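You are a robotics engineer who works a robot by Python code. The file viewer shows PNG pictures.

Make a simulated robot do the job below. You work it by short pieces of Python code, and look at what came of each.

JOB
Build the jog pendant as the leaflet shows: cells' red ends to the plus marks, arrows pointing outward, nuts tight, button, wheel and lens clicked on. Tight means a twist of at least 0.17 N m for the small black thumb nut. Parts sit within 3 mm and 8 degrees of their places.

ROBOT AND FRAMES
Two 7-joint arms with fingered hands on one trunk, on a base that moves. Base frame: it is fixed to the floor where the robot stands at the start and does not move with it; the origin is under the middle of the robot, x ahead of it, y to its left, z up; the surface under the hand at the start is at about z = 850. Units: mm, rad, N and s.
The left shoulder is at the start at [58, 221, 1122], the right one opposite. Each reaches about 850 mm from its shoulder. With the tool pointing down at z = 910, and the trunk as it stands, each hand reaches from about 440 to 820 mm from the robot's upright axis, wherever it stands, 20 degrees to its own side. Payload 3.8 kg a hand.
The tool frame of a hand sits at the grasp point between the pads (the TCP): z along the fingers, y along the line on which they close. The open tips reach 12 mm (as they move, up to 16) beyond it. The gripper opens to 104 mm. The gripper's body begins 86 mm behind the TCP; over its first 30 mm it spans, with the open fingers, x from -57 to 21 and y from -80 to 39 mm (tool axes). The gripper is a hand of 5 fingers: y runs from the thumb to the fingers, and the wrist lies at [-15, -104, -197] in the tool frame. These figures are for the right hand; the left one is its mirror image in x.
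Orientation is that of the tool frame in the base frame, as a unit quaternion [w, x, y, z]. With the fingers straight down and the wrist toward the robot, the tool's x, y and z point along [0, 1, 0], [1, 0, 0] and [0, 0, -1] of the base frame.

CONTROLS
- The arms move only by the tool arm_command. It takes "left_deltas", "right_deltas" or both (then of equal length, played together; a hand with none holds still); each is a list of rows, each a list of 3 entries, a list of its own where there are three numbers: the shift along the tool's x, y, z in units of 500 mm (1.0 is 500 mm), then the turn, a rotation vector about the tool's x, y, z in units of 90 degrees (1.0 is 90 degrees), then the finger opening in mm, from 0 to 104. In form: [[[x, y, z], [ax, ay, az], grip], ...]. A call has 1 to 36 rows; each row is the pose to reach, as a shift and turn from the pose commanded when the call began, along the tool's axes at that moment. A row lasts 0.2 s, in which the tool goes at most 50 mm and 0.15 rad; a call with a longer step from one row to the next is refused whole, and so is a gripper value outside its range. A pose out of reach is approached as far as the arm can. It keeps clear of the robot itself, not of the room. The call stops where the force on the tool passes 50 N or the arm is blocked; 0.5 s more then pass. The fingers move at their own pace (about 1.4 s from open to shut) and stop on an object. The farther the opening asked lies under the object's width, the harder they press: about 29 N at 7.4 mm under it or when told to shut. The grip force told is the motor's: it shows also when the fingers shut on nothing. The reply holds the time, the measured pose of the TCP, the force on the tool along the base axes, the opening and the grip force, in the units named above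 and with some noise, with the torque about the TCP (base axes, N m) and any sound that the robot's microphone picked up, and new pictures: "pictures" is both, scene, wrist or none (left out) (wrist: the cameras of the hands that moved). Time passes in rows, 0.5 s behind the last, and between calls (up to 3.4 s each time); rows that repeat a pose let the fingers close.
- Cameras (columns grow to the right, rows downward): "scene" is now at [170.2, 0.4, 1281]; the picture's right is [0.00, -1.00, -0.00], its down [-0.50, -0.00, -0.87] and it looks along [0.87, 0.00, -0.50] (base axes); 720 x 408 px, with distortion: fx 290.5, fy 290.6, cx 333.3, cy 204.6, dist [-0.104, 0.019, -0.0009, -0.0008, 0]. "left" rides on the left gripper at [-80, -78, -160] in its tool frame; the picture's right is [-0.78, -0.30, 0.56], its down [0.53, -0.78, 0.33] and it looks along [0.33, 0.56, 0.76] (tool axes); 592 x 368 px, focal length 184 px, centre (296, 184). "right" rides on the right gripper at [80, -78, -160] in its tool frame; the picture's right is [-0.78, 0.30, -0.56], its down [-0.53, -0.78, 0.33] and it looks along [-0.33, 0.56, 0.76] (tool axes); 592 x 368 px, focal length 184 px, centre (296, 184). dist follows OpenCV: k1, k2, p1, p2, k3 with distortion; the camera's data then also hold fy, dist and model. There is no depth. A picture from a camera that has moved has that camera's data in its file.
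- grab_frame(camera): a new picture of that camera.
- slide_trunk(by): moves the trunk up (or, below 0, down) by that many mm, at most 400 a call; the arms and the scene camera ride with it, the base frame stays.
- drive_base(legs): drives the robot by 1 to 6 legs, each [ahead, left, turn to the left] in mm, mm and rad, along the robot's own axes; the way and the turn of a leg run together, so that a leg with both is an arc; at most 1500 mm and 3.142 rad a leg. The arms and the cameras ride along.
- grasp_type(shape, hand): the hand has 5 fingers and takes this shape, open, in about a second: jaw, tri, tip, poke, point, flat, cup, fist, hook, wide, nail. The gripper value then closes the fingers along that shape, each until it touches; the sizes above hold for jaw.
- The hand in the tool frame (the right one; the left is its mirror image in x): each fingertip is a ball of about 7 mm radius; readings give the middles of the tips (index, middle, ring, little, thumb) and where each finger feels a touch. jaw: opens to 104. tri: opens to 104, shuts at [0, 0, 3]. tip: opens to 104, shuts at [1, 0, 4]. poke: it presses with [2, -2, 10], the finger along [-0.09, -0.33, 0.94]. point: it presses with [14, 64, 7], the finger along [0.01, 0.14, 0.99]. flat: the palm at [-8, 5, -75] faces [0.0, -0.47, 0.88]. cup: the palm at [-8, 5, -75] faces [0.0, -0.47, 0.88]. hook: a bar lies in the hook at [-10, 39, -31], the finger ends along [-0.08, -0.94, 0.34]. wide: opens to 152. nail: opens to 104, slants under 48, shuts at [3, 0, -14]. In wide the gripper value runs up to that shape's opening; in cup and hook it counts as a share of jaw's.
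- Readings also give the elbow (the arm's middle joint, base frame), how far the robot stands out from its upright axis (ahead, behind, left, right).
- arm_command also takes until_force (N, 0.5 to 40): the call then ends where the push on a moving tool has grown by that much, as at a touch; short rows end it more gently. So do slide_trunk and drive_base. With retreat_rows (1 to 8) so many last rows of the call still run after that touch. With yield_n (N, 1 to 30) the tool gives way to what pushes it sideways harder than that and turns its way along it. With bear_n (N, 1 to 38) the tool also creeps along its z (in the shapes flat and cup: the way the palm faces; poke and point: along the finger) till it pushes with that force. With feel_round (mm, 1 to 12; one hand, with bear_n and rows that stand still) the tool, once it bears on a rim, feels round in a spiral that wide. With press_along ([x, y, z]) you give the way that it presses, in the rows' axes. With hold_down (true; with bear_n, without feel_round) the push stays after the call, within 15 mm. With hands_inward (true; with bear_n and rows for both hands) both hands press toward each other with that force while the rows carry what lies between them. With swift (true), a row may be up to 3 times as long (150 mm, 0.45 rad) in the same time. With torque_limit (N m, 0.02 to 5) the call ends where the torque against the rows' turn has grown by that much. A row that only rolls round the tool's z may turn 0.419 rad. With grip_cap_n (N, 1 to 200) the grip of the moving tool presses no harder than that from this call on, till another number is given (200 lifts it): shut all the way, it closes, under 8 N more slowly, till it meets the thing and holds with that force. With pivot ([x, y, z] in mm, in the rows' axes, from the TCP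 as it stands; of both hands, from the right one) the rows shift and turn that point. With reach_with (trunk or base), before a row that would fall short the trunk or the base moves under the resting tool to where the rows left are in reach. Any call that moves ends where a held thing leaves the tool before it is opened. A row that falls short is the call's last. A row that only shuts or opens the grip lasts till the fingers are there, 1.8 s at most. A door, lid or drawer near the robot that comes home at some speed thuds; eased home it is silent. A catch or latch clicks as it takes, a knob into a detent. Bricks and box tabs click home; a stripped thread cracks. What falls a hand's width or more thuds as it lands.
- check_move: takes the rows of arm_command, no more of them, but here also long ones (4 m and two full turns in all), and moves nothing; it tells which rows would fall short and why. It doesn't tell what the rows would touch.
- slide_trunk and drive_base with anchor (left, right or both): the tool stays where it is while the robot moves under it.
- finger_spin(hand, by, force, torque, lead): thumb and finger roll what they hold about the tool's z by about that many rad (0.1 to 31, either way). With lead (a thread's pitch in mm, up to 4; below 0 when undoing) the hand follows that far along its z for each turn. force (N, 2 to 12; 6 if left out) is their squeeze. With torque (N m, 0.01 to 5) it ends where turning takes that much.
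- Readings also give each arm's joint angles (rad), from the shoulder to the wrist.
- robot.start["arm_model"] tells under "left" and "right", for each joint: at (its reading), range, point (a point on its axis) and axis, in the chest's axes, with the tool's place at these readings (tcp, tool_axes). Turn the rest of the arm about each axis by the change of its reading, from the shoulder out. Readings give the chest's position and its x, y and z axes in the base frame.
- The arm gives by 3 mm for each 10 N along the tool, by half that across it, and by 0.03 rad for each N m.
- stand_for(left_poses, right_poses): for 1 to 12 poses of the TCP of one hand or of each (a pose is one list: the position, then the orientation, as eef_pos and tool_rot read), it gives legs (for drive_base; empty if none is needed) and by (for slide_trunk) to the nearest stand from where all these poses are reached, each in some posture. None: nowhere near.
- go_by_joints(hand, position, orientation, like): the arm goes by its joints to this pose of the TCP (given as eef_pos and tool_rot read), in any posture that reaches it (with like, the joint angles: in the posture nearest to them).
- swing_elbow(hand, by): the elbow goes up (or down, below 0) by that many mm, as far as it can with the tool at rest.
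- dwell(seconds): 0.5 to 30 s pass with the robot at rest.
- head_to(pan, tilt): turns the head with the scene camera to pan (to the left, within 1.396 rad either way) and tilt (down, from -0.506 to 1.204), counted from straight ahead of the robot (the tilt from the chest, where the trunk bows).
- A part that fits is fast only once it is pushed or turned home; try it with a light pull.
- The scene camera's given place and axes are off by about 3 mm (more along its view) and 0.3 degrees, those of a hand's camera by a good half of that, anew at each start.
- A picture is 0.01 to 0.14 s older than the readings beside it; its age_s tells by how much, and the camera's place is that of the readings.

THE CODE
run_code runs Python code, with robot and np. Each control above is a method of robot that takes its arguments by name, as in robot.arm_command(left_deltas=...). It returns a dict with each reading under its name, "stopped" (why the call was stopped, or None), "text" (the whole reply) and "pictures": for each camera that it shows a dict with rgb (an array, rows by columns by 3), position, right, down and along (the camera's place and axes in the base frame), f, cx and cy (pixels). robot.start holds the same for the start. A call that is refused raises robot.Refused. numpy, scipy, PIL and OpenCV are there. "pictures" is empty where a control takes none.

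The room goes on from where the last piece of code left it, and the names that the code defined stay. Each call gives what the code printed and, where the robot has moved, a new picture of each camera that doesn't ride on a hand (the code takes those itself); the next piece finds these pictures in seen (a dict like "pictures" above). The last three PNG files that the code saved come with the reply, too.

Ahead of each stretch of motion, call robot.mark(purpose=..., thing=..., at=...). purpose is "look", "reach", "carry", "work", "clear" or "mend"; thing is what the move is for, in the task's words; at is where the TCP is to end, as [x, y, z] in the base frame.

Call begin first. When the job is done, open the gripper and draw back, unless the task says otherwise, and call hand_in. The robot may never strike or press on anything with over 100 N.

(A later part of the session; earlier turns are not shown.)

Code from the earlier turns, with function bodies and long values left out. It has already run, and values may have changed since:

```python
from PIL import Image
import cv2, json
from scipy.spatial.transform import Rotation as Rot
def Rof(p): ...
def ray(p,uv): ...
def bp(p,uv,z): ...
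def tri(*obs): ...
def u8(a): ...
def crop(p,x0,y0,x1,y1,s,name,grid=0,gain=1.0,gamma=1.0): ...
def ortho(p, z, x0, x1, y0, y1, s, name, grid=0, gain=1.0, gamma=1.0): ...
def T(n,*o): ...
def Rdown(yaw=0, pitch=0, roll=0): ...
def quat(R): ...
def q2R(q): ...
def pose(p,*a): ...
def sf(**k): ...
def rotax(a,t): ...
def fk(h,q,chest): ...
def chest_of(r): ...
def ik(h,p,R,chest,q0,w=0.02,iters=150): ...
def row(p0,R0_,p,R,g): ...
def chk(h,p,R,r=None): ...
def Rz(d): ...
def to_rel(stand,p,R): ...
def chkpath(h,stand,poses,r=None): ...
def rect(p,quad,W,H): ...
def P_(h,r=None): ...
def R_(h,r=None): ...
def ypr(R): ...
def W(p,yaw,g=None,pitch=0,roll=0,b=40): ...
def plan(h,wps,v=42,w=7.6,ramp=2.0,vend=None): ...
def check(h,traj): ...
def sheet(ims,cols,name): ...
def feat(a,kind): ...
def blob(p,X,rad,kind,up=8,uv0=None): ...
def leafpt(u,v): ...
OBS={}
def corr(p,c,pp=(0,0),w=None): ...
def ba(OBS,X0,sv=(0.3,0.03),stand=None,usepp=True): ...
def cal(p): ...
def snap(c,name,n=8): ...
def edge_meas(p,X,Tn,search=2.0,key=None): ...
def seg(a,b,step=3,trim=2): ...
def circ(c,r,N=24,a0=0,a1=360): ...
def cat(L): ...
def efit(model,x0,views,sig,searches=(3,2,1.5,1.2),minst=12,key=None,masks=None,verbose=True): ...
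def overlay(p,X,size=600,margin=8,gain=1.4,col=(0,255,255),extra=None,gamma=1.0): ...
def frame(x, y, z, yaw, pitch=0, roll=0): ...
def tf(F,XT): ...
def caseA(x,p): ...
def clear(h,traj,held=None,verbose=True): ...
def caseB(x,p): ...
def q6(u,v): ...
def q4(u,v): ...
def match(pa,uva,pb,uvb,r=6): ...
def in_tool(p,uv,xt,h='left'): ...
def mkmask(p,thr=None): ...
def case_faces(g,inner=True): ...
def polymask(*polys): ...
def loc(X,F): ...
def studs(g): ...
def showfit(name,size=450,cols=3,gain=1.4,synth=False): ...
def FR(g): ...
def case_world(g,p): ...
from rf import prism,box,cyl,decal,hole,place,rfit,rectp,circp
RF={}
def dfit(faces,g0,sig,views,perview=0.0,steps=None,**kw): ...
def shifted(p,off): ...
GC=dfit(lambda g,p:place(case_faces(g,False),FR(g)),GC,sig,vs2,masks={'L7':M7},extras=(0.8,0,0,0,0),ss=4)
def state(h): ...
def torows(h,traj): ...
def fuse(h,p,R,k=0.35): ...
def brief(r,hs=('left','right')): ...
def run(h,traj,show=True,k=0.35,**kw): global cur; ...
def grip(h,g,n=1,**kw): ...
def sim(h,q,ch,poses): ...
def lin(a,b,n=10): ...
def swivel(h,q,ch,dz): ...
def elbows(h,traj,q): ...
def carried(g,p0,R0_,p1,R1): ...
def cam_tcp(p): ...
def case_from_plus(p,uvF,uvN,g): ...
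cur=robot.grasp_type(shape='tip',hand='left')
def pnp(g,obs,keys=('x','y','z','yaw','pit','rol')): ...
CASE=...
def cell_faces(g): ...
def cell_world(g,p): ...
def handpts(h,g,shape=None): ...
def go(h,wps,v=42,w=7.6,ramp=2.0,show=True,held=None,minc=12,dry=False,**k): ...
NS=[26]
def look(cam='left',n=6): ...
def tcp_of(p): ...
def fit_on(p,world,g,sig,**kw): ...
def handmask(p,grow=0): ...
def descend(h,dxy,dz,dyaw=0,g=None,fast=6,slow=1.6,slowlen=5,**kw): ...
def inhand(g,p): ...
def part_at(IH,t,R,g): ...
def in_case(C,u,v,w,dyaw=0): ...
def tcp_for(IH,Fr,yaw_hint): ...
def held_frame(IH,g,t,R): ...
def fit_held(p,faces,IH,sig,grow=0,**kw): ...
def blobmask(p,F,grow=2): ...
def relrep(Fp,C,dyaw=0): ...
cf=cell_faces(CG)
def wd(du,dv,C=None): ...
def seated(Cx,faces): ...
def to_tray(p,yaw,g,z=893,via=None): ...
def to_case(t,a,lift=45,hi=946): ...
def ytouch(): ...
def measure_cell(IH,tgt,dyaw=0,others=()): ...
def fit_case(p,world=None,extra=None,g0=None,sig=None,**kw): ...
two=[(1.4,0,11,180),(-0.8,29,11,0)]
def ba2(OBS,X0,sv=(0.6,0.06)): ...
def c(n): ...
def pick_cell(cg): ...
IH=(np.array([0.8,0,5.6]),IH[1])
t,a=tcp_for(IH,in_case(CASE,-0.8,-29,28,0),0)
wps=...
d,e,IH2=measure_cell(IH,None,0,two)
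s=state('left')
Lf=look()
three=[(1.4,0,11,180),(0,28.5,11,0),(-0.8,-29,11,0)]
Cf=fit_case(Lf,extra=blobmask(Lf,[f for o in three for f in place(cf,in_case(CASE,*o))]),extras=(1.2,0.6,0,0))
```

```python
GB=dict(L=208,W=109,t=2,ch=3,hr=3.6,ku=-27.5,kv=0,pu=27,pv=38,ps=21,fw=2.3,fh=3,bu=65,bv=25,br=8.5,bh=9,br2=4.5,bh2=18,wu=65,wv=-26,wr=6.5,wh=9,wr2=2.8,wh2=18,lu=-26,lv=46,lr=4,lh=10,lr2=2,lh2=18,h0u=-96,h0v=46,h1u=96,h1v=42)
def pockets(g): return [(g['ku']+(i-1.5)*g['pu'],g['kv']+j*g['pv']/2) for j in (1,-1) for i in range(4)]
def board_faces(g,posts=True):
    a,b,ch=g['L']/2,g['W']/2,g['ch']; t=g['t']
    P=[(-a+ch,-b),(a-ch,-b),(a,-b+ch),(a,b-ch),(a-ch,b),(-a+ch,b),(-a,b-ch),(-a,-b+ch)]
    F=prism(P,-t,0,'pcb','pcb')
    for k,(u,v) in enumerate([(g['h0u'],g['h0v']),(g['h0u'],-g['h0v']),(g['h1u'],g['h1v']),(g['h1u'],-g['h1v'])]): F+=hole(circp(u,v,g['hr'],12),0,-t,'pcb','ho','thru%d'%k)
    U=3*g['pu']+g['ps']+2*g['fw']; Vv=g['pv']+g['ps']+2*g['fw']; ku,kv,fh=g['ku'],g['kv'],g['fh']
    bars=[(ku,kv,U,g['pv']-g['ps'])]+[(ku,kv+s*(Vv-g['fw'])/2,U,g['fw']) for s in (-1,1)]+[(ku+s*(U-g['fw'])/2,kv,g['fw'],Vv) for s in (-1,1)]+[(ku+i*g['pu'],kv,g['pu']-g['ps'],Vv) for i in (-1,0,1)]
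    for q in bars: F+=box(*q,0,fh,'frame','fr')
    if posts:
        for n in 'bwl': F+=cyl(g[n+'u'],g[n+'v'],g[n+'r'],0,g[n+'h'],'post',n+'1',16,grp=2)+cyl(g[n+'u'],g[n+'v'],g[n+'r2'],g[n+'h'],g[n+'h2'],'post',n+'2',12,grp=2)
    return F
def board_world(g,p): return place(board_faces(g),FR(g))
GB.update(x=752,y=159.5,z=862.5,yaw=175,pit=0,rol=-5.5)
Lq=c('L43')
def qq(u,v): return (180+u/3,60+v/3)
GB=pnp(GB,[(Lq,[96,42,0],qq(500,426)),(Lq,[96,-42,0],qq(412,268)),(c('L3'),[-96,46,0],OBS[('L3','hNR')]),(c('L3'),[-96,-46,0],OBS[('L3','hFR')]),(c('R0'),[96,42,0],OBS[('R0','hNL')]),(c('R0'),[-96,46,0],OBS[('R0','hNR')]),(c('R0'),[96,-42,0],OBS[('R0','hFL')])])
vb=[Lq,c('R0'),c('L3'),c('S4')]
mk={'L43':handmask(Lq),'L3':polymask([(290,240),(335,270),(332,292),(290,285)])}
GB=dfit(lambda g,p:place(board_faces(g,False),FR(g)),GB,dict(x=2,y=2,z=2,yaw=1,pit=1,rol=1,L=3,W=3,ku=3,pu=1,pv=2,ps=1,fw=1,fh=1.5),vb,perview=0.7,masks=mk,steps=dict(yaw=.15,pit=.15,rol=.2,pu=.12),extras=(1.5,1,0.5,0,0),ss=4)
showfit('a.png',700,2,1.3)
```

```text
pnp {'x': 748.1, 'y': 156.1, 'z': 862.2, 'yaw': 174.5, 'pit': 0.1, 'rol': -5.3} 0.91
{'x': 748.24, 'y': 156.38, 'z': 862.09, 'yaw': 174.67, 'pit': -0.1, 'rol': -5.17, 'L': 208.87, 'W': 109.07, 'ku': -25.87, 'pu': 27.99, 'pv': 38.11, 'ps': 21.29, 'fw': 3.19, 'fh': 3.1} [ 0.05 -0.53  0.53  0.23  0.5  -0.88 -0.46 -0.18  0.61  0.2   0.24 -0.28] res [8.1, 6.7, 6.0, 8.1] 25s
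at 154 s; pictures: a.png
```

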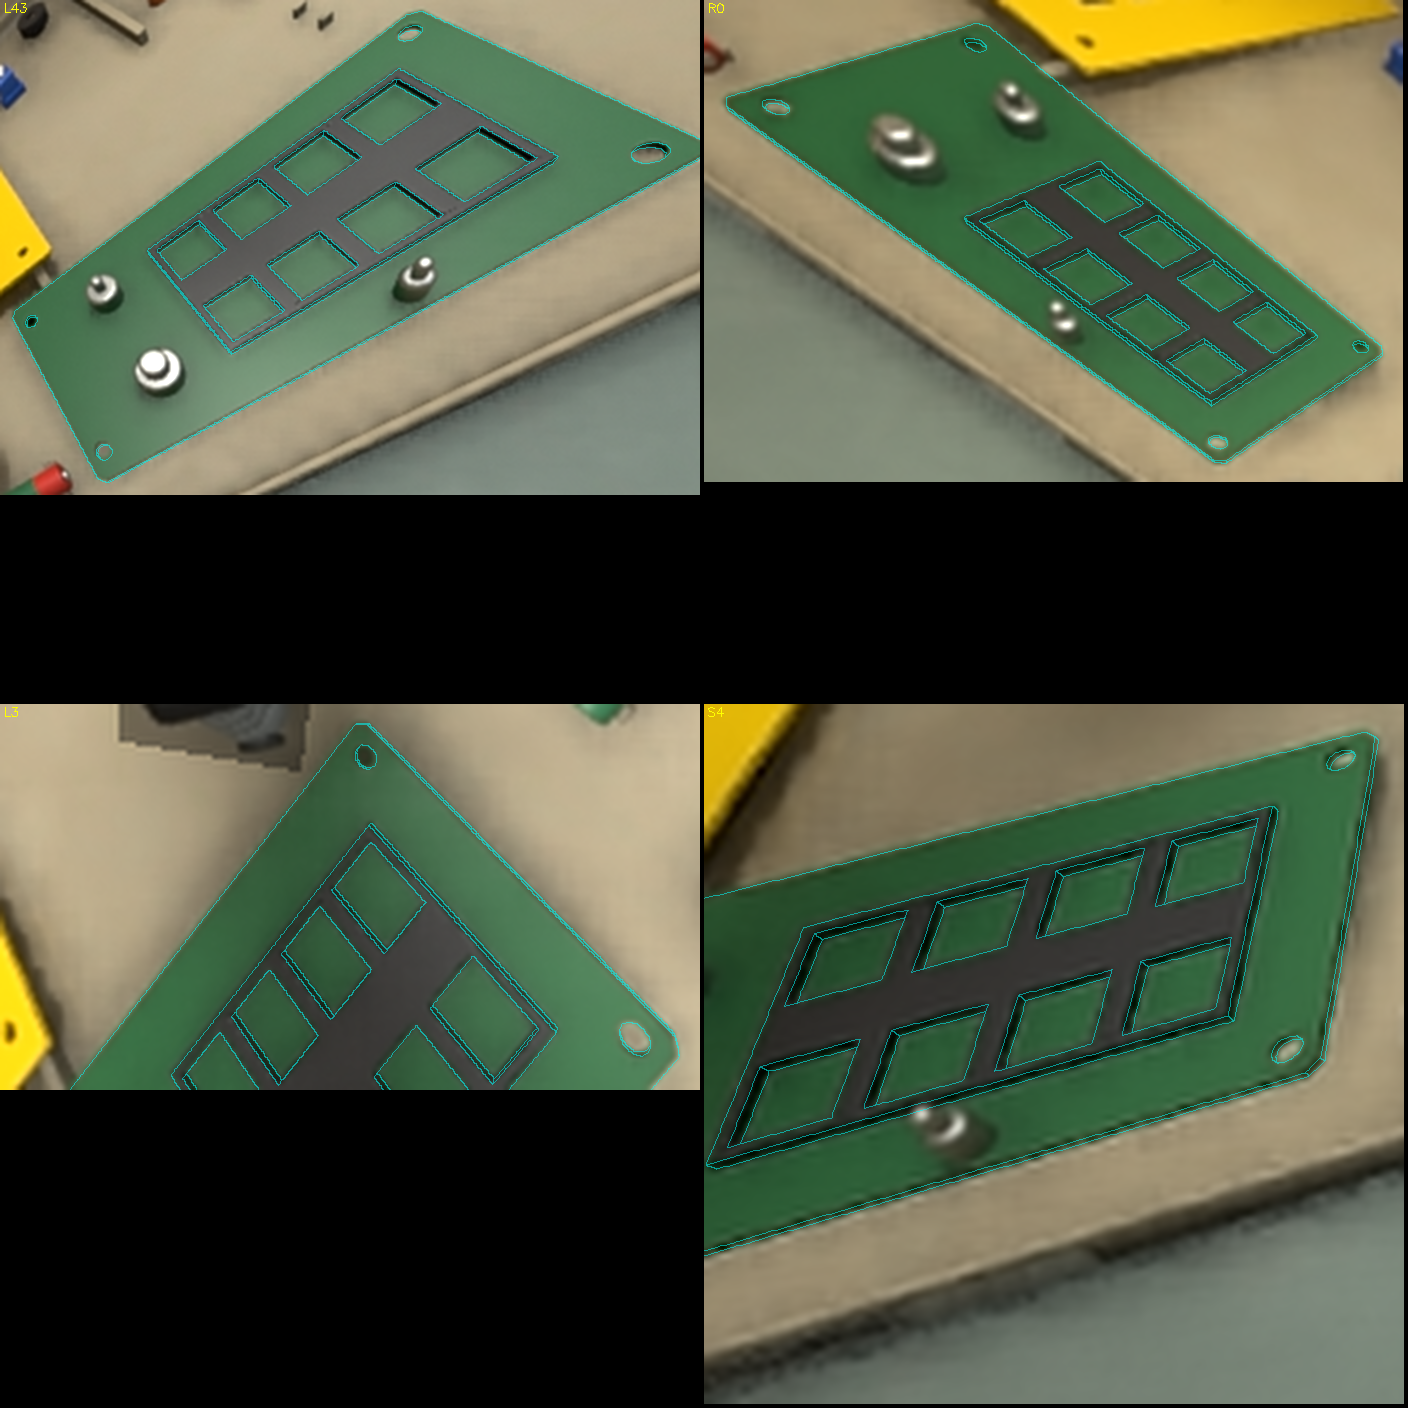

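```python
offB=dict(dfit.off); GB.update(pu=28,pv=38,ku=-26,L=209,W=109,fh=3,fw=3.2,ps=21.3)
vb2=[shifted(p,offB[p['name']]) for p in vb]
FB=FR(GB)
def tloc(*o): return loc(tri(*o)[0],FB).round(1)
print('big top',tloc((vb2[0],qq(562,318)),(vb2[1],(74.5,44.5))),'small top',tloc((vb2[0],qq(492,218)),(vb2[1],(100,35))),'led top',tloc((vb2[0],qq(896,197)),(vb2[1],(110.5,84))))
GB.update(bu=70,bv=25,wu=70,wv=-25,lu=-26,lv=45,bh=12,wh=12,lh=12,bh2=21,wh2=21,lh2=21,br=8,wr=6,lr=4)
ims=[]
for n in 'bwl':
    use=[vb2[0],vb2[1],vb2[3]]
    GB=dfit(board_world,GB,{n+'u':4,n+'v':3,n+'r':1.5,n+'h':3,n+'r2':1,n+'h2':3},use,extras=(1.5,1,0.5,0,0,0),focus=lambda g,p:place(cyl(g[n+'u'],g[n+'v'],10,0,24,'a','a'),FR(g)))
    model,x,Vs=dfit.last; ims+=[v.show(model(x,v.p),235,1.3,True) for v in Vs]
sheet(ims,3,'a.png')
GB=dfit(board_world,GB,dict(hr=.7,h0u=1,h0v=1,h1u=1,h1v=1),vb2,masks=mk,extras=(0.5,0,0),ss=5)
```

```text
big top [56.8 25.5 17.4] small top [ 56.8 -24.1  18.6] led top [-28.2  47.1  18.6]
Traceback (most recent call last):
  File "code89", line 11, in <module>
    GB=dfit(board_world,GB,{n+'u':4,n+'v':3,n+'r':1.5,n+'h':3,n+'r2':1,n+'h2':3},use,extras=(1.5,1,0.5,0,0,0),focus=lambda g,p:place(cyl(g[n+'u'],g[n+'v'],10,0,24,'a','a'),FR(g)))
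  File "code34", line 14, in dfit
    x,Vs=rfit(model,x0,sg,views,step=stp,verbose=False,focus=None if foc is None else (lambda x,p:foc(G(x),p)),skip=lambda i,p:i>=nk and (i-nk)//3!=idx[p['name']],**kw); g=G(x)
         ~~~~^^^^^^^^^^^^^^^^^^^^^^^^^^^^^^^^^^^^^^^^^^^^^^^^^^^^^^^^^^^^^^^^^^^^^^^^^^^^^^^^^^^^^^^^^^^^^^^^^^^^^^^^^^^^^^^^^^^^^^^^^^^^^^^^^^^^^^^^^^^^^^^^^^^^^^^^^^^
ValueError: negative dimensions are not allowed
at 154 s; pictures: none, as the robot has not moved
```

```python
GB.update(bu=57,bv=25.3,wu=57,wv=-24.5,lu=-27,lv=46,bh=10,wh=10,lh=10,bh2=19,wh2=19,lh2=19,br=8,wr=6,lr=4,br2=4.5,wr2=2.8,lr2=2)
ims=[]
for n in 'bwl':
    use=[vb2[0],vb2[1],c('S2')]
    GB=dfit(board_world,GB,{n+'u':4,n+'v':3,n+'r':1.5,n+'h':3,n+'r2':1,n+'h2':3},use,extras=(1.5,1,0.5,0,0,0),focus=lambda g,p:place(cyl(g[n+'u'],g[n+'v'],10,0,22,'a','a'),FR(g)))
    model,x,Vs=dfit.last; ims+=[v.show(model(x,v.p),235,1.3,True) for v in Vs]
sheet(ims,3,'a.png')
GB=dfit(board_world,GB,dict(hr=.7,h0u=1,h0v=1,h1u=1,h1v=1),vb2,masks=mk,extras=(0.5,0,0),ss=5)
```

```text
{'bu': 56.83, 'bv': 25.83, 'br': 8.73, 'bh': 9.7, 'br2': 4.91, 'bh2': 19.08} [] res [26.6, 18.3, 4.8] 4s
{'wu': 56.83, 'wv': -23.89, 'wr': 7.01, 'wh': 10.31, 'wr2': 2.53, 'wh2': 19.3} [] res [13.0, 16.2, 17.6] 4s
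{'lu': -27.7, 'lv': 46.94, 'lr': 4.37, 'lh': 10.83, 'lr2': 1.81, 'lh2': 19.76} [] res [9.4, 6.4, 10.7] 6s
{'hr': 3.49, 'h0u': -95.92, 'h0v': 46.19, 'h1u': 96.13, 'h1v': 41.37} [] res [8.8, 7.0, 6.2, 8.0] 11s
at 154 s; pictures: a.png
```

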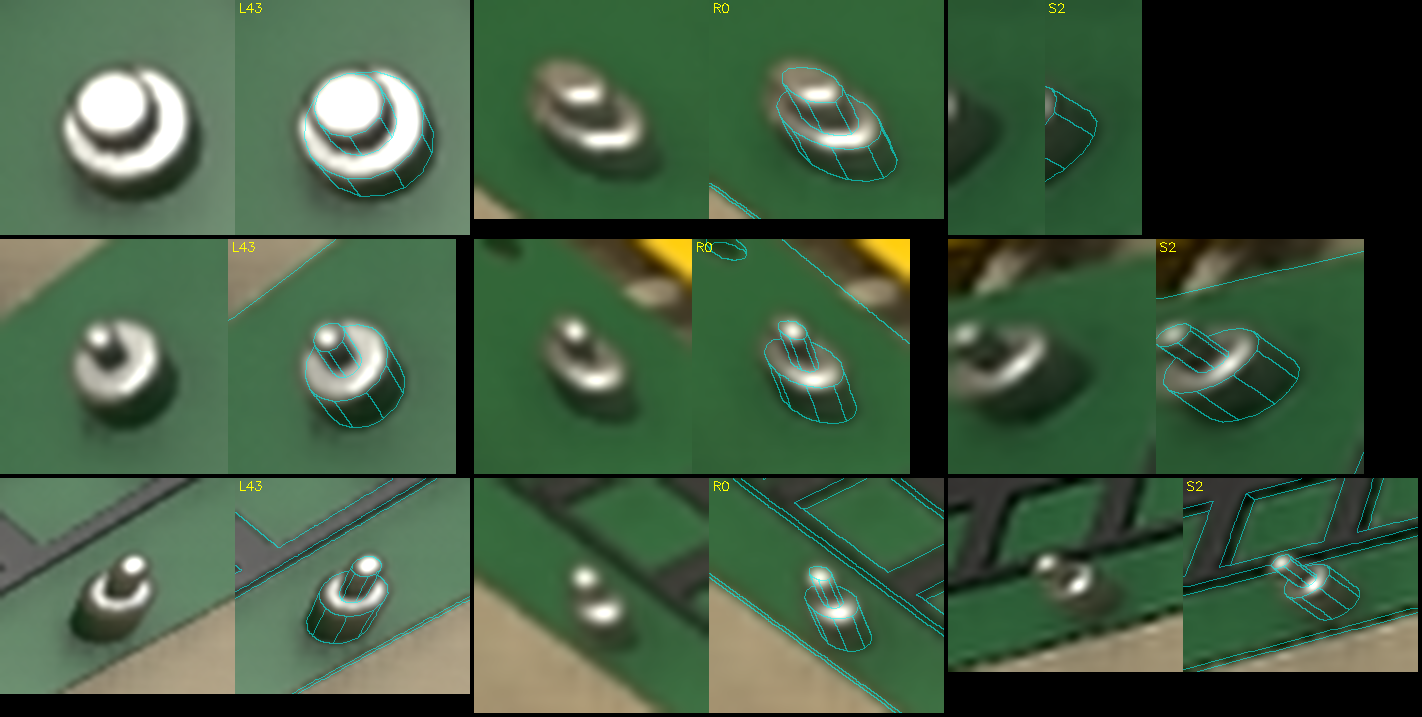

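```python
GB.update(bu=56.8,bv=25.9,wu=56.8,wv=-24,h0u=-96,h0v=46,h1u=96,h1v=41.6,hr=3.6,bh=10,wh=10,lh=10.5,bh2=19.2,wh2=19.2,lh2=19.5)
GC.update(s2v=41.6,s3v=-41.6)
def grasp_on(Fr,uvw,ang):
    # tool y along direction ang (deg, in the part's u-v plane), tool z = -w
    o,R=Fr; y=np.array([np.cos(np.radians(ang)),np.sin(np.radians(ang)),0]); z=np.array([0,0,-1.]); Rt=R@np.c_[np.cross(y,z),y,z]
    return o+R@np.array(uvw,float),Rt
def unwrap(R,hint): a=ypr(R); a[0]+=360*np.round((hint-a[0])/360); return a
bpts=np.array([[u,v,-2] for u in np.linspace(-104,104,10) for v in np.linspace(-54,54,6) if abs(u)==104 or abs(v)==54])
for nm,uv,ang in (('button',(56.8,25.9),23.6),('wheel',(56.8,-24),-25)):
    t,R=grasp_on(FR(GB),(*uv,13),ang); a=unwrap(R,80); t2,R2=grasp_on(in_case(CASE,0,0,23),(*uv,13),ang); a2=unwrap(R2,-90)
    held=(FR(GB)[0]+bpts@FR(GB)[1].T-t)@R
    print(nm,t,a,t2,a2)
    w1=[W([630,-200,950],-6,30,b=60),W([700,-70,950],5,30,b=50),W([t[0]+15,110,945],a[0]*0.7,30,b=50),W(t+[0,0,30],a[0],30,a[1],a[2],b=10),W(t,a[0],30,a[1],a[2],b=0)]
    w2=[W(t+[0,0,60],a[0]-5,b=25),W([765,90,950],a[0]-70,b=60),W([680,-80,950],a[0]-130,b=60),W([590,-230,945],a2[0]+12,b=60),W(t2+[0,0,45],a2[0],b=20),W(t2+[0,0,25],a2[0])]
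    go('left',w1,dry=True); tr=plan('left',w1+w2); print(check('left',tr)); n=len(plan('left',w1)); o=clear('left',tr,held,False)[n:]; print(o.min(0).round(0))
```

```text
button [726.66 215.42 872.81] [108.18  -1.97  -4.78] [ 597.82 -397.63  889.5 ] [-69.27  -0.     0.  ]
clear leaf-hand,leaf-arm,back,left [ 26. 152. 257.  78.] held [] elbow zmin 1126.0 end [ 501.  343. 1138.] rows 23 left hand would fall short: row 16, 17, 18, 19, 20, 21, 22, 23 (row 16: joint 3, 6 at its end (1 is at the shoulder); short by 3.0 mm and 0.017 rad; another posture of the arm reaches the last pose; with reach_with the robot looks for a place from which the rows are in reach)
left hand would fall short: row 12, 13, 14, 15, 16, 17, 18, 19, 20, 21, 22, 28, 29, 30 (row 12: joint 3, 6 at its end (1 is at the shoulder); short by 4.0 mm and 0.017 rad; another posture of the arm reaches the last pose; with reach_with the robot looks for a place from which the rows are in reach)
[ 36. 108. 250.  83.  52.   0.  14. 270.  46.]
wheel [776.14 210.8  877.3 ] [59.76  2.27 -4.64] [ 547.99 -395.13  889.5 ] [-117.87   -0.      0.  ]
clear leaf-hand,leaf-arm,back,left [ 26. 172. 285.  63.] held [] elbow zmin 1099.0 end [ 459.  359. 1100.] rows 17 every row is in reach
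every row is in reach
[ 36. 122. 295.  59.  52.   0.   2. 284.  46.]
at 154 s; pictures: scene
```

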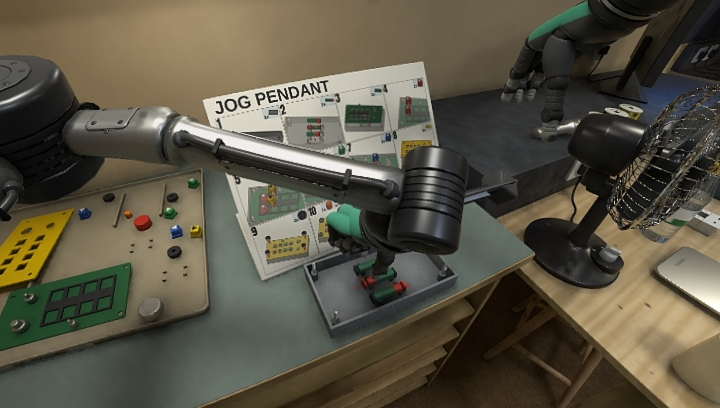

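```python
ANG=-25
t,R=grasp_on(FR(GB),(56.8,-24,13+24),ANG); a=unwrap(R,60)
robot.mark(purpose='reach',thing='board, by its wheel post',at=[776,211,877])
r=go('left',[W([630,-200,950],-6,26,b=60),W([705,-70,950],5,26,b=50),W([790,110,945],a[0]*0.72,26,b=60),W(t+[0,-6,18],a[0],26,a[1],a[2],b=15),W(t,a[0],26,a[1],a[2])])
La=look()
gB=dfit(board_world,GB,dict(x=3,y=3,z=2,yaw=1),[La],masks={La['name']:handmask(La,1)},steps=dict(yaw=.15),extras=(2,1.2,0.6,0,0),ss=4)
p_,Rr=cam_tcp(La); print('tcp in board',loc(p_,FR(gB)),'tool axes in board',(FR(gB)[1].T@Rr).round(3).tolist())
showfit('a.png',900,1,1.3)
```

```text
t=158.1 stop=None
 left: p=[772.8, 211.9, 900.9] ypr=[59.8, 2.5, -4.5] F=[0.4, 0.6, -0.1] T=[-0.03, 0.0, 0.04] w=25.9 gf=0.0 elbow=[455.6, 360.6, 1100.3]
{'x': 748.59, 'y': 157.2, 'z': 862.24, 'yaw': 174.8} [] res [9.3] 6s
tcp in board [ 57.64 -24.72  37.49] tool axes in board [[0.425, 0.905, 0.003], [0.905, -0.425, -0.001], [0.0, 0.003, -1.0]]
at 158 s; pictures: scene, a.png
```

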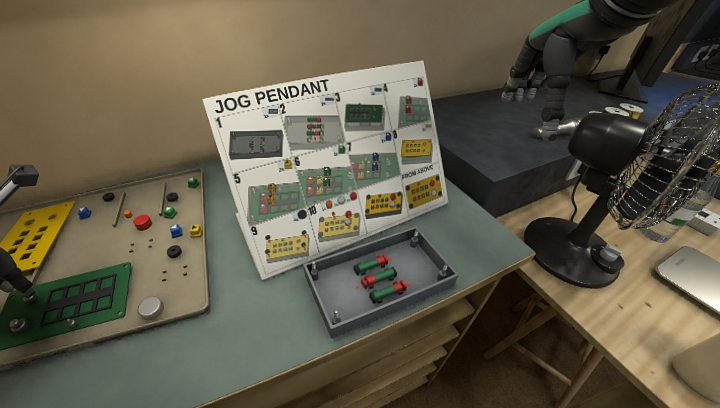

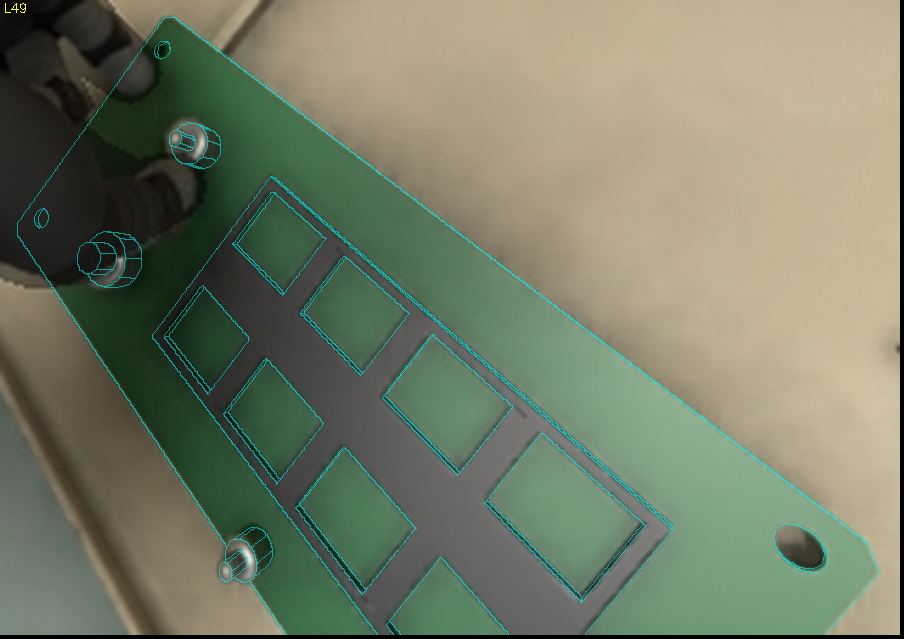

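```python
Scase=look('scene')
dl=np.array([56.8,-24,13.2])-loc(p_,FR(gB)); dw=FR(gB)[1]@dl; lat=FR(gB)[1]@np.r_[dl[:2],0]
s=state('left'); tr=[]
for k in (0.15,0.4,0.65,0.82,0.92,1.0):
    q=s.copy(); q[:3]+=lat*min(1,k*3)+(dw-lat)*k; tr.append(q)
r=run('left',np.array(tr),until_force=3)
Lb=look(); gB2=dfit(board_world,gB,dict(x=2,y=2,z=2,yaw=1),[Lb],masks={Lb['name']:handmask(Lb,1)},steps=dict(yaw=.15),extras=(1.2,0.6,0,0),ss=4)
p_,Rr=cam_tcp(Lb); print('tcp in board',loc(p_,FR(gB2)), cur['left_fingertips'])
```

```text
t=159.7 stop=None
 left: p=[774.1, 210.6, 877.0] ypr=[59.9, 2.5, -4.4] F=[0.6, -1.6, -0.6] T=[-0.02, 0.02, 0.01] w=25.9 gf=0.1 elbow=[456.3, 359.2, 1101.1]
{'x': 747.68, 'y': 156.84, 'z': 862.24, 'yaw': 175.0} [] res [9.2] 6s
tcp in board [ 56.71 -23.81  13.54] [[0.6, 20.6, 3.5], [9.2, -4.4, -46.7], [24.4, -7.3, -56.3], [35.7, -8.1, -62.0], [0.0, -20.6, 2.9]]
at 160 s; pictures: scene
```

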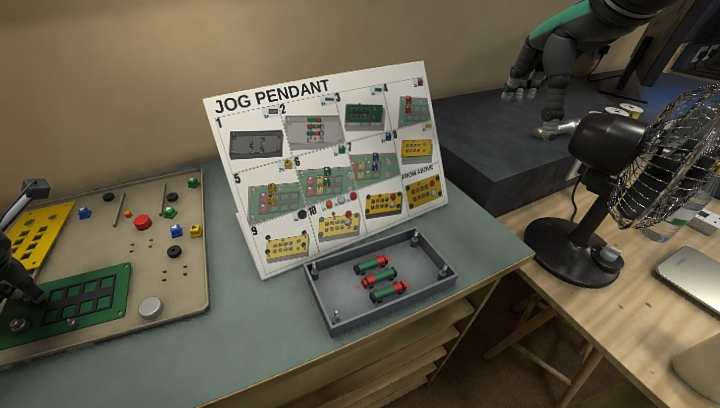

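```python
s=state('left'); s[:3]+=R_('left')[:,2]*1.0
s2=s.copy(); s2[6]=0
r=run('left',np.array([s,s2,s2,s2,s2]),grip_cap_n=18,k=0.1); print(cur['left_fingertips'])
```

```text
t=161.7 stop=None
 left: p=[775.7, 210.0, 875.8] ypr=[59.9, 2.5, -4.4] F=[-0.3, 0.2, 0.1] T=[0.06, -0.02, 0.01] w=10.4 gf=18.2 elbow=[459.2, 358.2, 1102.4]
 EXTRA: left_mean force: [-0.24, -0.27, 0.04] | left_touch: [[-1.2, 6.2, 4.5], -, -, -, [0.3, -10.2, 2.0]] | right_mean force: [-0.14, 0.24, -0.09]
[[-0.9, 10.4, 3.9], [8.1, -4.3, -54.8], [25.3, -6.0, -62.9], [35.6, -7.3, -67.9], [-0.5, -14.5, 1.7]]
at 162 s; pictures: scene
```

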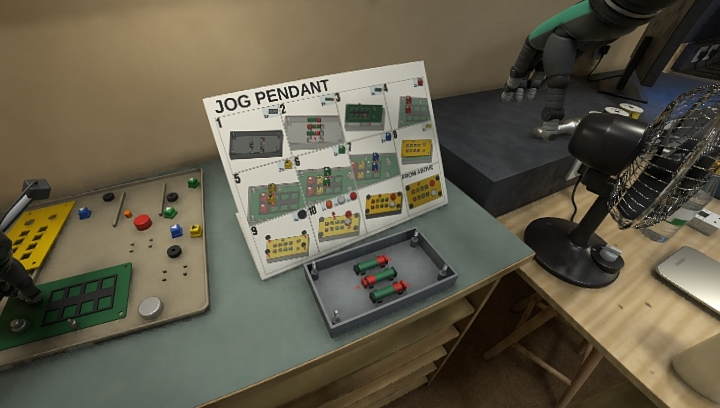

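```python
Lc=look(); gB3=dfit(board_world,gB2,dict(x=2,y=2,z=2,yaw=1,pit=1,rol=1),[Lc],masks={Lc['name']:handmask(Lc,1)},steps=dict(yaw=.15,pit=.15,rol=.2),extras=(1.2,0.6,0,0),ss=4)
IHB=inhand(gB3,Lc); print('tcp in board',loc(cam_tcp(Lc)[0],FR(gB3)))
robot.mark(purpose='carry',thing='board onto the studs',at=[548,-395,890])
s=state('left')
r=go('left',[W(s[:3]+[0,0,22],s[3],None,1.0,-2.0)],v=5,k=0.2)
Ld=look('left',2); g0=part_at(IHB,*cam_tcp(Ld),GB); print({k:round(float(g0[k]),2) for k in ('x','y','z','yaw','pit','rol')})
Image.fromarray(np.hstack([crop(Lc,250,150,592,368,2.1,None,gain=1.2),crop(Ld,250,150,592,368,2.1,None,gain=1.2)])).save('a.png')
```

```text
{'x': 746.47, 'y': 156.14, 'z': 862.24, 'yaw': 175.31, 'pit': 1.15, 'rol': -4.94} [] res [11.0] 7s
tcp in board [ 56.36 -25.77  14.47]
t=163.5 stop=None
 left: p=[775.7, 210.6, 899.6] ypr=[59.6, 0.8, -2.5] F=[0.2, 0.4, -1.1] T=[0.1, -0.03, 0.03] w=9.9 gf=18.1 elbow=[462.0, 360.0, 1097.9]
 EXTRA: left_touch: [[0.0, 5.9, 5.7], -, -, -, [-1.1, -9.2, 2.4]]
{'x': 747.12, 'y': 156.17, 'z': 885.85, 'yaw': 175.41, 'pit': 1.76, 'rol': -2.37}
at 164 s; pictures: scene, a.png
```

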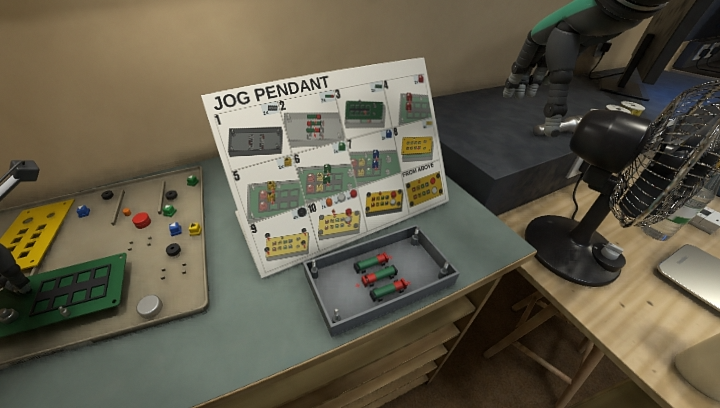

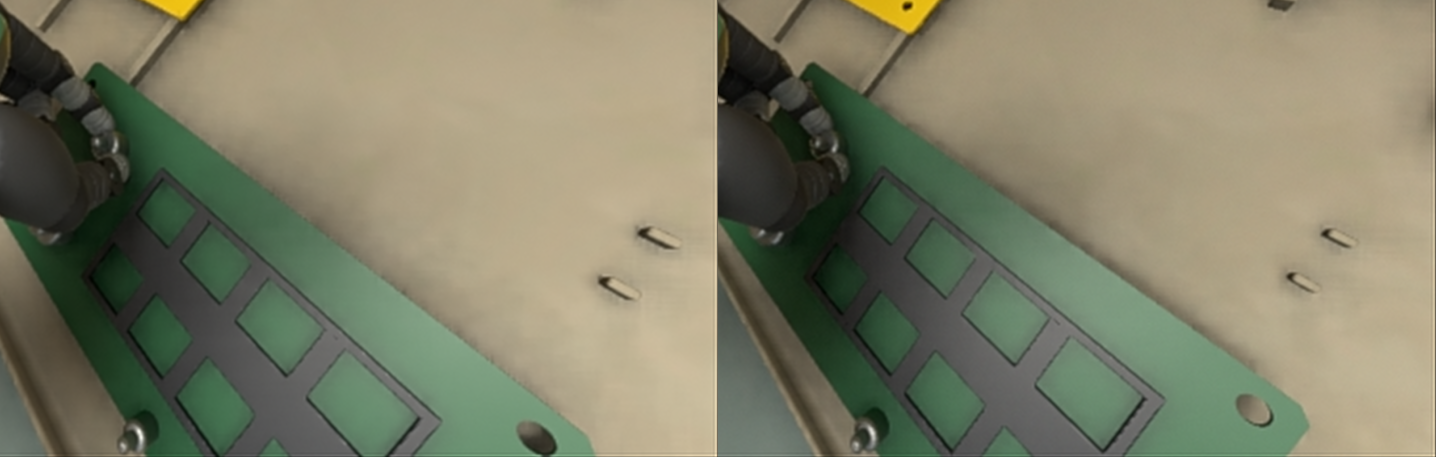

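```python
q2=lambda u,v:(250+(u-718)/2.1,150+v/2.1)
g0=pnp(g0,[(Ld,[-96,-46,0],q2(1255,410)),(Ld,[-81.8,-32.8,3],q2(1165,398)),(Ld,[29.8,-32.8,3],q2(884,168)),(Ld,[29.8,32.8,3],q2(805,274)),(Ld,[103,-53,0],q2(812,62)),(Ld,[-27.7,47,19.5],q2(858,441))])
def fit_board(p,g,sig=None,**kw):
    kw.setdefault('extras',(1.5,0.8,0,0,0))
    return dfit(board_world,g,sig or dict(x=2,y=2,z=2,yaw=1,pit=2,rol=2),[p],masks={p['name']:handmask(p,1)},steps=dict(yaw=.15,pit=.15,rol=.2),ss=4,**kw)
gB4=fit_board(Ld,g0); showfit('a.png',700,1,1.3)
def ihrep(g,p):
    t,R=cam_tcp(p); F=FR(g); e=Rot.from_matrix(R.T@F[1]@(grasp_on((np.zeros(3),np.eye(3)),(0,0,0),ANG)[1])).as_euler('xyz',degrees=True); print('tcp in board',loc(t,F),'tilt about tool xyz',e.round(2))
ihrep(gB3,Lc); ihrep(gB4,Ld)
F2=FR(gB4); print((F2[0]+np.array([[-104,-54,-2],[-104,54,-2],[104,-54,-2],[104,54,-2]])@F2[1].T))
Le=look('left',2); gB5=fit_board(Le,gB4); ihrep(gB5,Le)
```

```text
pnp {'x': 749.9, 'y': 153.8, 'z': 882.4, 'yaw': 176.6, 'pit': -1.6, 'rol': -2.8} 1.35
{'x': 749.31, 'y': 153.92, 'z': 884.24, 'yaw': 176.85, 'pit': -1.77, 'rol': -2.3} [] res [10.8] 9s
tcp in board [ 56.36 -25.77  14.47] tilt about tool xyz [ 1.45 -0.42 -0.77]
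tcp in board [ 58.74 -24.78  12.6 ] tilt about tool xyz [-1.78  1.16 -2.07]
[[797.56  47.16 881.2 ]
 [689.81  53.22 876.86]
 [808.97 254.74 887.63]
 [701.23 260.8  883.29]]
{'x': 749.34, 'y': 153.92, 'z': 884.38, 'yaw': 176.83, 'pit': -1.9, 'rol': -2.39} [] res [11.1] 10s
tcp in board [ 58.77 -24.73  12.29] tilt about tool xyz [-1.94  1.14 -2.04]
at 164 s; pictures: a.png
```

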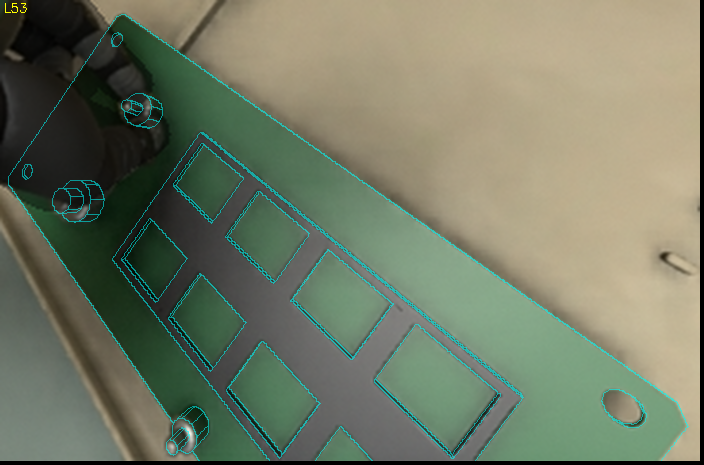

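```python
IHB=inhand(gB5,Le); held=IHB[0]+bpts@IHB[1].T
t2,a2=tcp_for(IHB,in_case(CASE,0,0,42.3+2+9),-118); print(t2,a2)
s=state('left')
w2=[W(s[:3]+[0,-10,45],s[3]-6,None,a2[1],a2[2],b=25),W([770,110,952],0,None,a2[1],a2[2],b=60),W([675,-30,952],-60,None,a2[1],a2[2],b=60),W([575,-150,950],-92,None,a2[1],a2[2],b=70),W(t2+[0,25,24],a2[0]+3,None,a2[1],a2[2],b=30),W(t2,a2[0],None,a2[1],a2[2])]
go('left',w2,held=held,dry=True,v=38,w=7)
r=go('left',w2,held=held,v=38,w=7,minc=20)
Lf=look(); Sf=look('scene')
crop(Lf,200,80,592,368,3.3,'a.png',gain=1.2,grid=40)
crop(Sf,290,190,480,350,6,'b.png',gain=1.4,grid=20)
```

```text
[ 547.16 -397.06  919.1 ] [-119.91   -1.89   -1.21]
clear leaf-hand,leaf-arm,back,left [ 72. 119. 284.  60.] held [ 27. 284.  33.] elbow zmin 1088.0 end [ 652.    4. 1150.] rows 31 every row is in reach
t=170.2 stop=None
 left: p=[545.8, -398.2, 925.0] ypr=[-119.7, -1.4, -0.9] F=[-0.9, 0.3, 3.9] T=[0.03, 0.01, 0.01] w=7.4 gf=16.8 elbow=[650.9, 2.2, 1151.3]
at 170 s; pictures: scene, a.png, b.png
```

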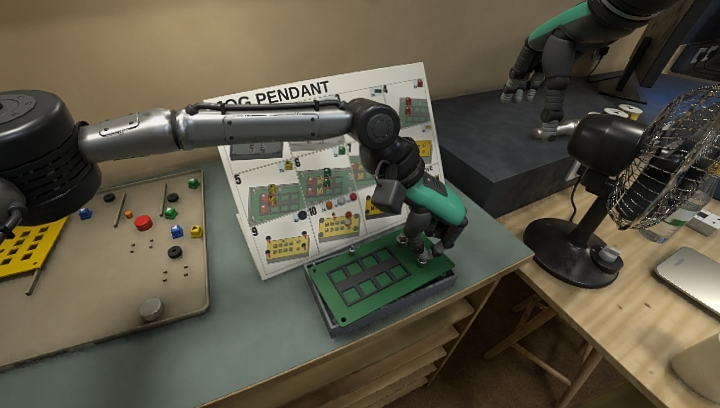

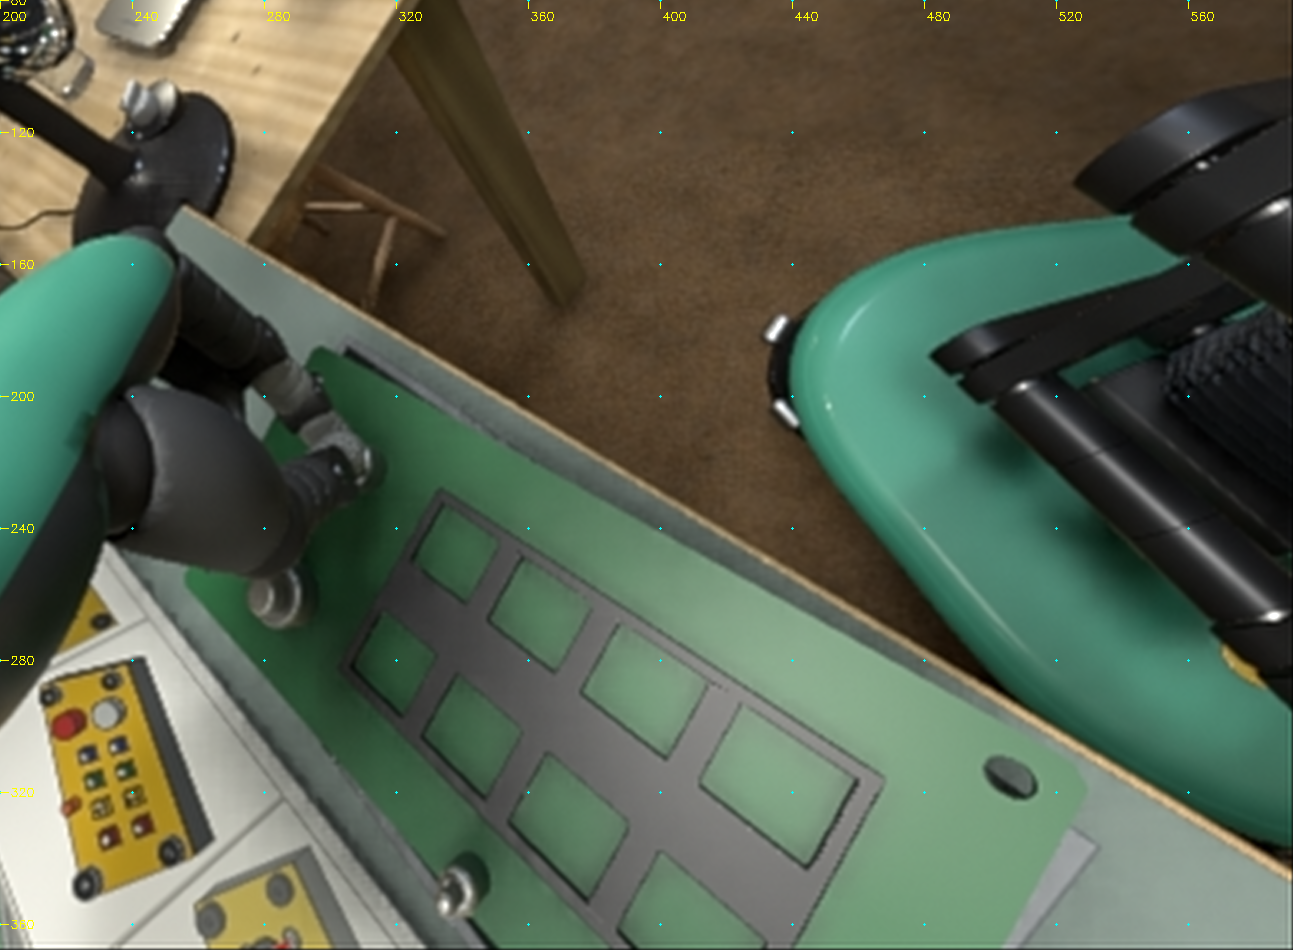

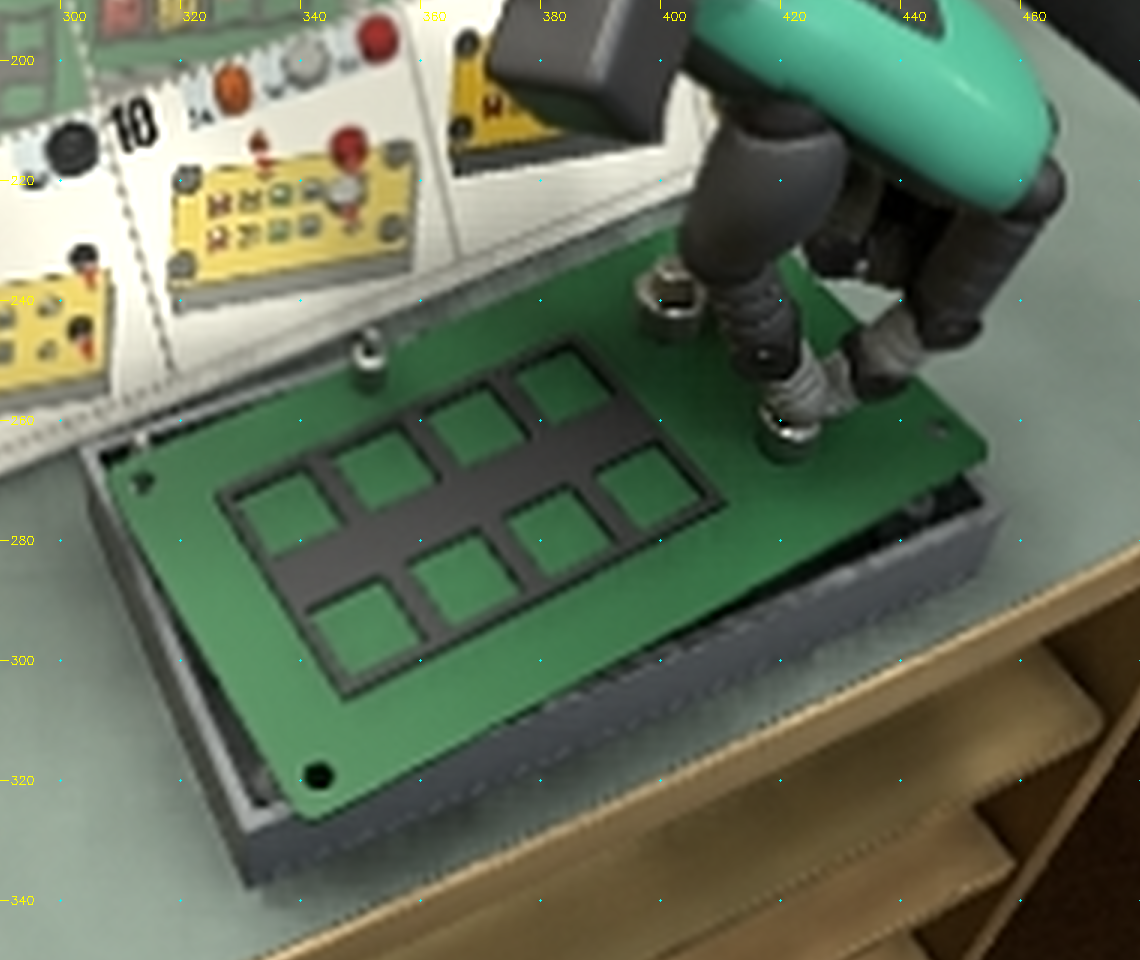

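```python
print(cur['text'])
qs=lambda u,v:(290+u/6,190+v/6); ql=lambda u,v:(200+u/3.3,80+v/3.3)
g0=dict(GB,x=565,y=-340,z=898,yaw=0,pit=0,rol=0)
g0=pnp(g0,[(Sf,[-96,-46,-1],qs(318,776)),(Sf,[-96,46,-1],qs(142,482)),(Sf,[96,-41.6,-1],qs(937,428)),(Lf,[-96,-46,-1],ql(1012,777)),(Lf,[-81.8,-32.8,3],ql(885,778)),(Lf,[29.8,-32.8,3],ql(443,488)),(Lf,[29.8,32.8,3],ql(340,668)),(Lf,[56.8,25.9,19.2],ql(268,601))])
def armmask(p,grow=3):
    r=p['read']; m=np.zeros(p['rgb'].shape[:2],np.uint8)
    for h in ('left','right'):
        if h==p['cam']: continue
        t,R=P_(h,r),R_(h,r); H,Hr=handpts(h,r[h+'_grip_width'],r[h+'_shape']); H=t+H@R.T
        pts=fk(h,r[h+'_joint angles'],chest_of(r))[2]; tips=t+np.array(r[h+'_fingertips'])@R.T
        segs=[(pts[5],pts[3],42,42),(pts[5],pts[5],56,56),(pts[3],pts[1],66,60),(H[-1],H[-2],33,22),(H[-1],H[-4],14,14),(H[-3],H[-4],52,48),(H[-4],H[-5],48,42),(H[-5],H[-6],42,38)]
        if r[h+'_shape'] in('tip','nail'): segs+=[(tips[4],H[1],8,11),(H[1],H[2],12,24),(tips[0],H[4],8,10),(H[4],H[5],10,11),(H[5],H[9],11,14),(H[6],H[7],14,14),(H[7],H[8],14,14),(H[6],H[9],14,14)]
        else: segs+=[(tips[4],H[1],8,12),(H[1],H[2],12,24)]+[(tips[i],tips[i]+R@np.array([0,4,-45]),8,12) for i in range(4)]+[(H[7],H[9],12,14),(H[8],H[10],12,14),(H[9],H[10],16,16)]
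        for a,b,ra,rb in segs:
            for k in np.linspace(0,1,12):
                X=a*(1-k)+b*k; uv,cc=RF['pj'](p,X[None]); z=cc[0,2]
                if z>40 and np.abs(uv).max()<3000: cv2.circle(m,(int(uv[0,0]),int(uv[0,1])),int((ra*(1-k)+rb*k)*p['f']/z*np.sqrt(np.linalg.norm(cc[0])/z)+grow*0.5),1,-1)
    return m>0
def fullmask(p,grow=1): return (handmask(p,grow) if p['cam']=='left' else np.zeros(p['rgb'].shape[:2],bool))|armmask(p)
def both(g,p):
    return place(case_faces(GC,False),frame(g['cx'],g['cy'],g['cz'],g['cyaw']))+board_world(g,p)
g0.update(cx=CASE['x'],cy=CASE['y'],cz=CASE['z'],cyaw=CASE['yaw'])
g1=dfit(both,g0,dict(x=2,y=2,z=2,yaw=1,pit=2,rol=2,cx=2,cy=2,cz=.5,cyaw=1),[Sf,Lf],perview=0.6,masks={p['name']:fullmask(p) for p in (Sf,Lf)},steps=dict(yaw=.15,pit=.15,rol=.2,cyaw=.15),extras=(1.5,0.8,0,0,0),ss=4)
showfit('a.png',750,2,1.4)
Cg=dict(CASE,x=g1['cx'],y=g1['cy'],z=g1['cz'],yaw=g1['cyaw']); relrep(FR(g1),Cg); print('tcp in board',loc(cam_tcp(Lf)[0]-dfit.off[Lf['name']],FR(g1)))
```

```text
time_s: 170.2
left_eef_pos: [545.8, -398.2, 925.0]
left_tool_rot: [-0.014, 0.966, -0.256, -0.004]
left_force: [-0.9, 0.3, 3.9]
left_ft_torque: [0.03, 0.01, 0.01]
left_grip_width: 7.4
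left_grip_force: 16.8
left_shape: tip
left_fingertips: [[-3.7, 2.5, 1.6], [8.1, -1.5, -58.3], [24.3, -5.7, -65.8], [37.2, -6.4, -70.4], [-5.1, -4.3, -0.1]]
left_joint angles: [1.84, 0.374, -1.696, 1.625, 1.908, -0.899, -0.4]
left_elbow: [650.9, 2.2, 1151.3]
right_eef_pos: [555.9, -531.2, 1120.5]
right_tool_rot: [0.0, 0.869, 0.494, -0.002]
right_force: [0.6, -0.8, 0.0]
right_ft_torque: [-0.01, 0.02, -0.01]
right_grip_width: 103.8
right_grip_force: 0.0
right_shape: jaw
right_fingertips: [[6.1, 57.9, 3.1], [-10.8, 58.5, 2.9], [-28.4, 58.7, -0.6], [-42.9, 57.3, -19.0], [0.9, -59.1, 1.7]]
right_joint angles: [1.639, 0.876, -0.869, 1.859, -1.983, 1.772, -2.365]
right_elbow: [211.3, -584.2, 1126.2]
left joints allow a turn about the tool's z of: [1.745, -2.793]
trunk travel left (down, up): [-204.0, 252.0]
robot x, y, heading: [206.7, -83.0, -0.541]
stands out: [609.0, 391.0, 365.0, 510.0]
chest position: [219.5, -88.6, 1132.4]
chest axes: [[0.8471, -0.5056, -0.1634], [0.5125, 0.8587, -0.0001], [0.1403, -0.0837, 0.9866]]
head pan, tilt: [0.098, 0.55]
pnp {'x': 568.9, 'y': -337.0, 'z': 898.8, 'yaw': 3.1, 'pit': 1.4, 'rol': -1.9} 1.57
{'x': 568.64, 'y': -337.32, 'z': 899.85, 'yaw': 2.83, 'pit': 0.21, 'rol': -0.43, 'cx': 574.95, 'cy': -338.84, 'cz': 853.8, 'cyaw': -2.69} [-0.17 -0.47  0.9   0.11  0.32 -0.41] res [10.9, 11.5] 33s
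part in case frame uvw [-1.22 -6.38 46.05] ypr [ 5.5  0.2 -0.4]
tcp in board [ 58.26 -25.18  25.92]
at 170 s; pictures: a.png
```

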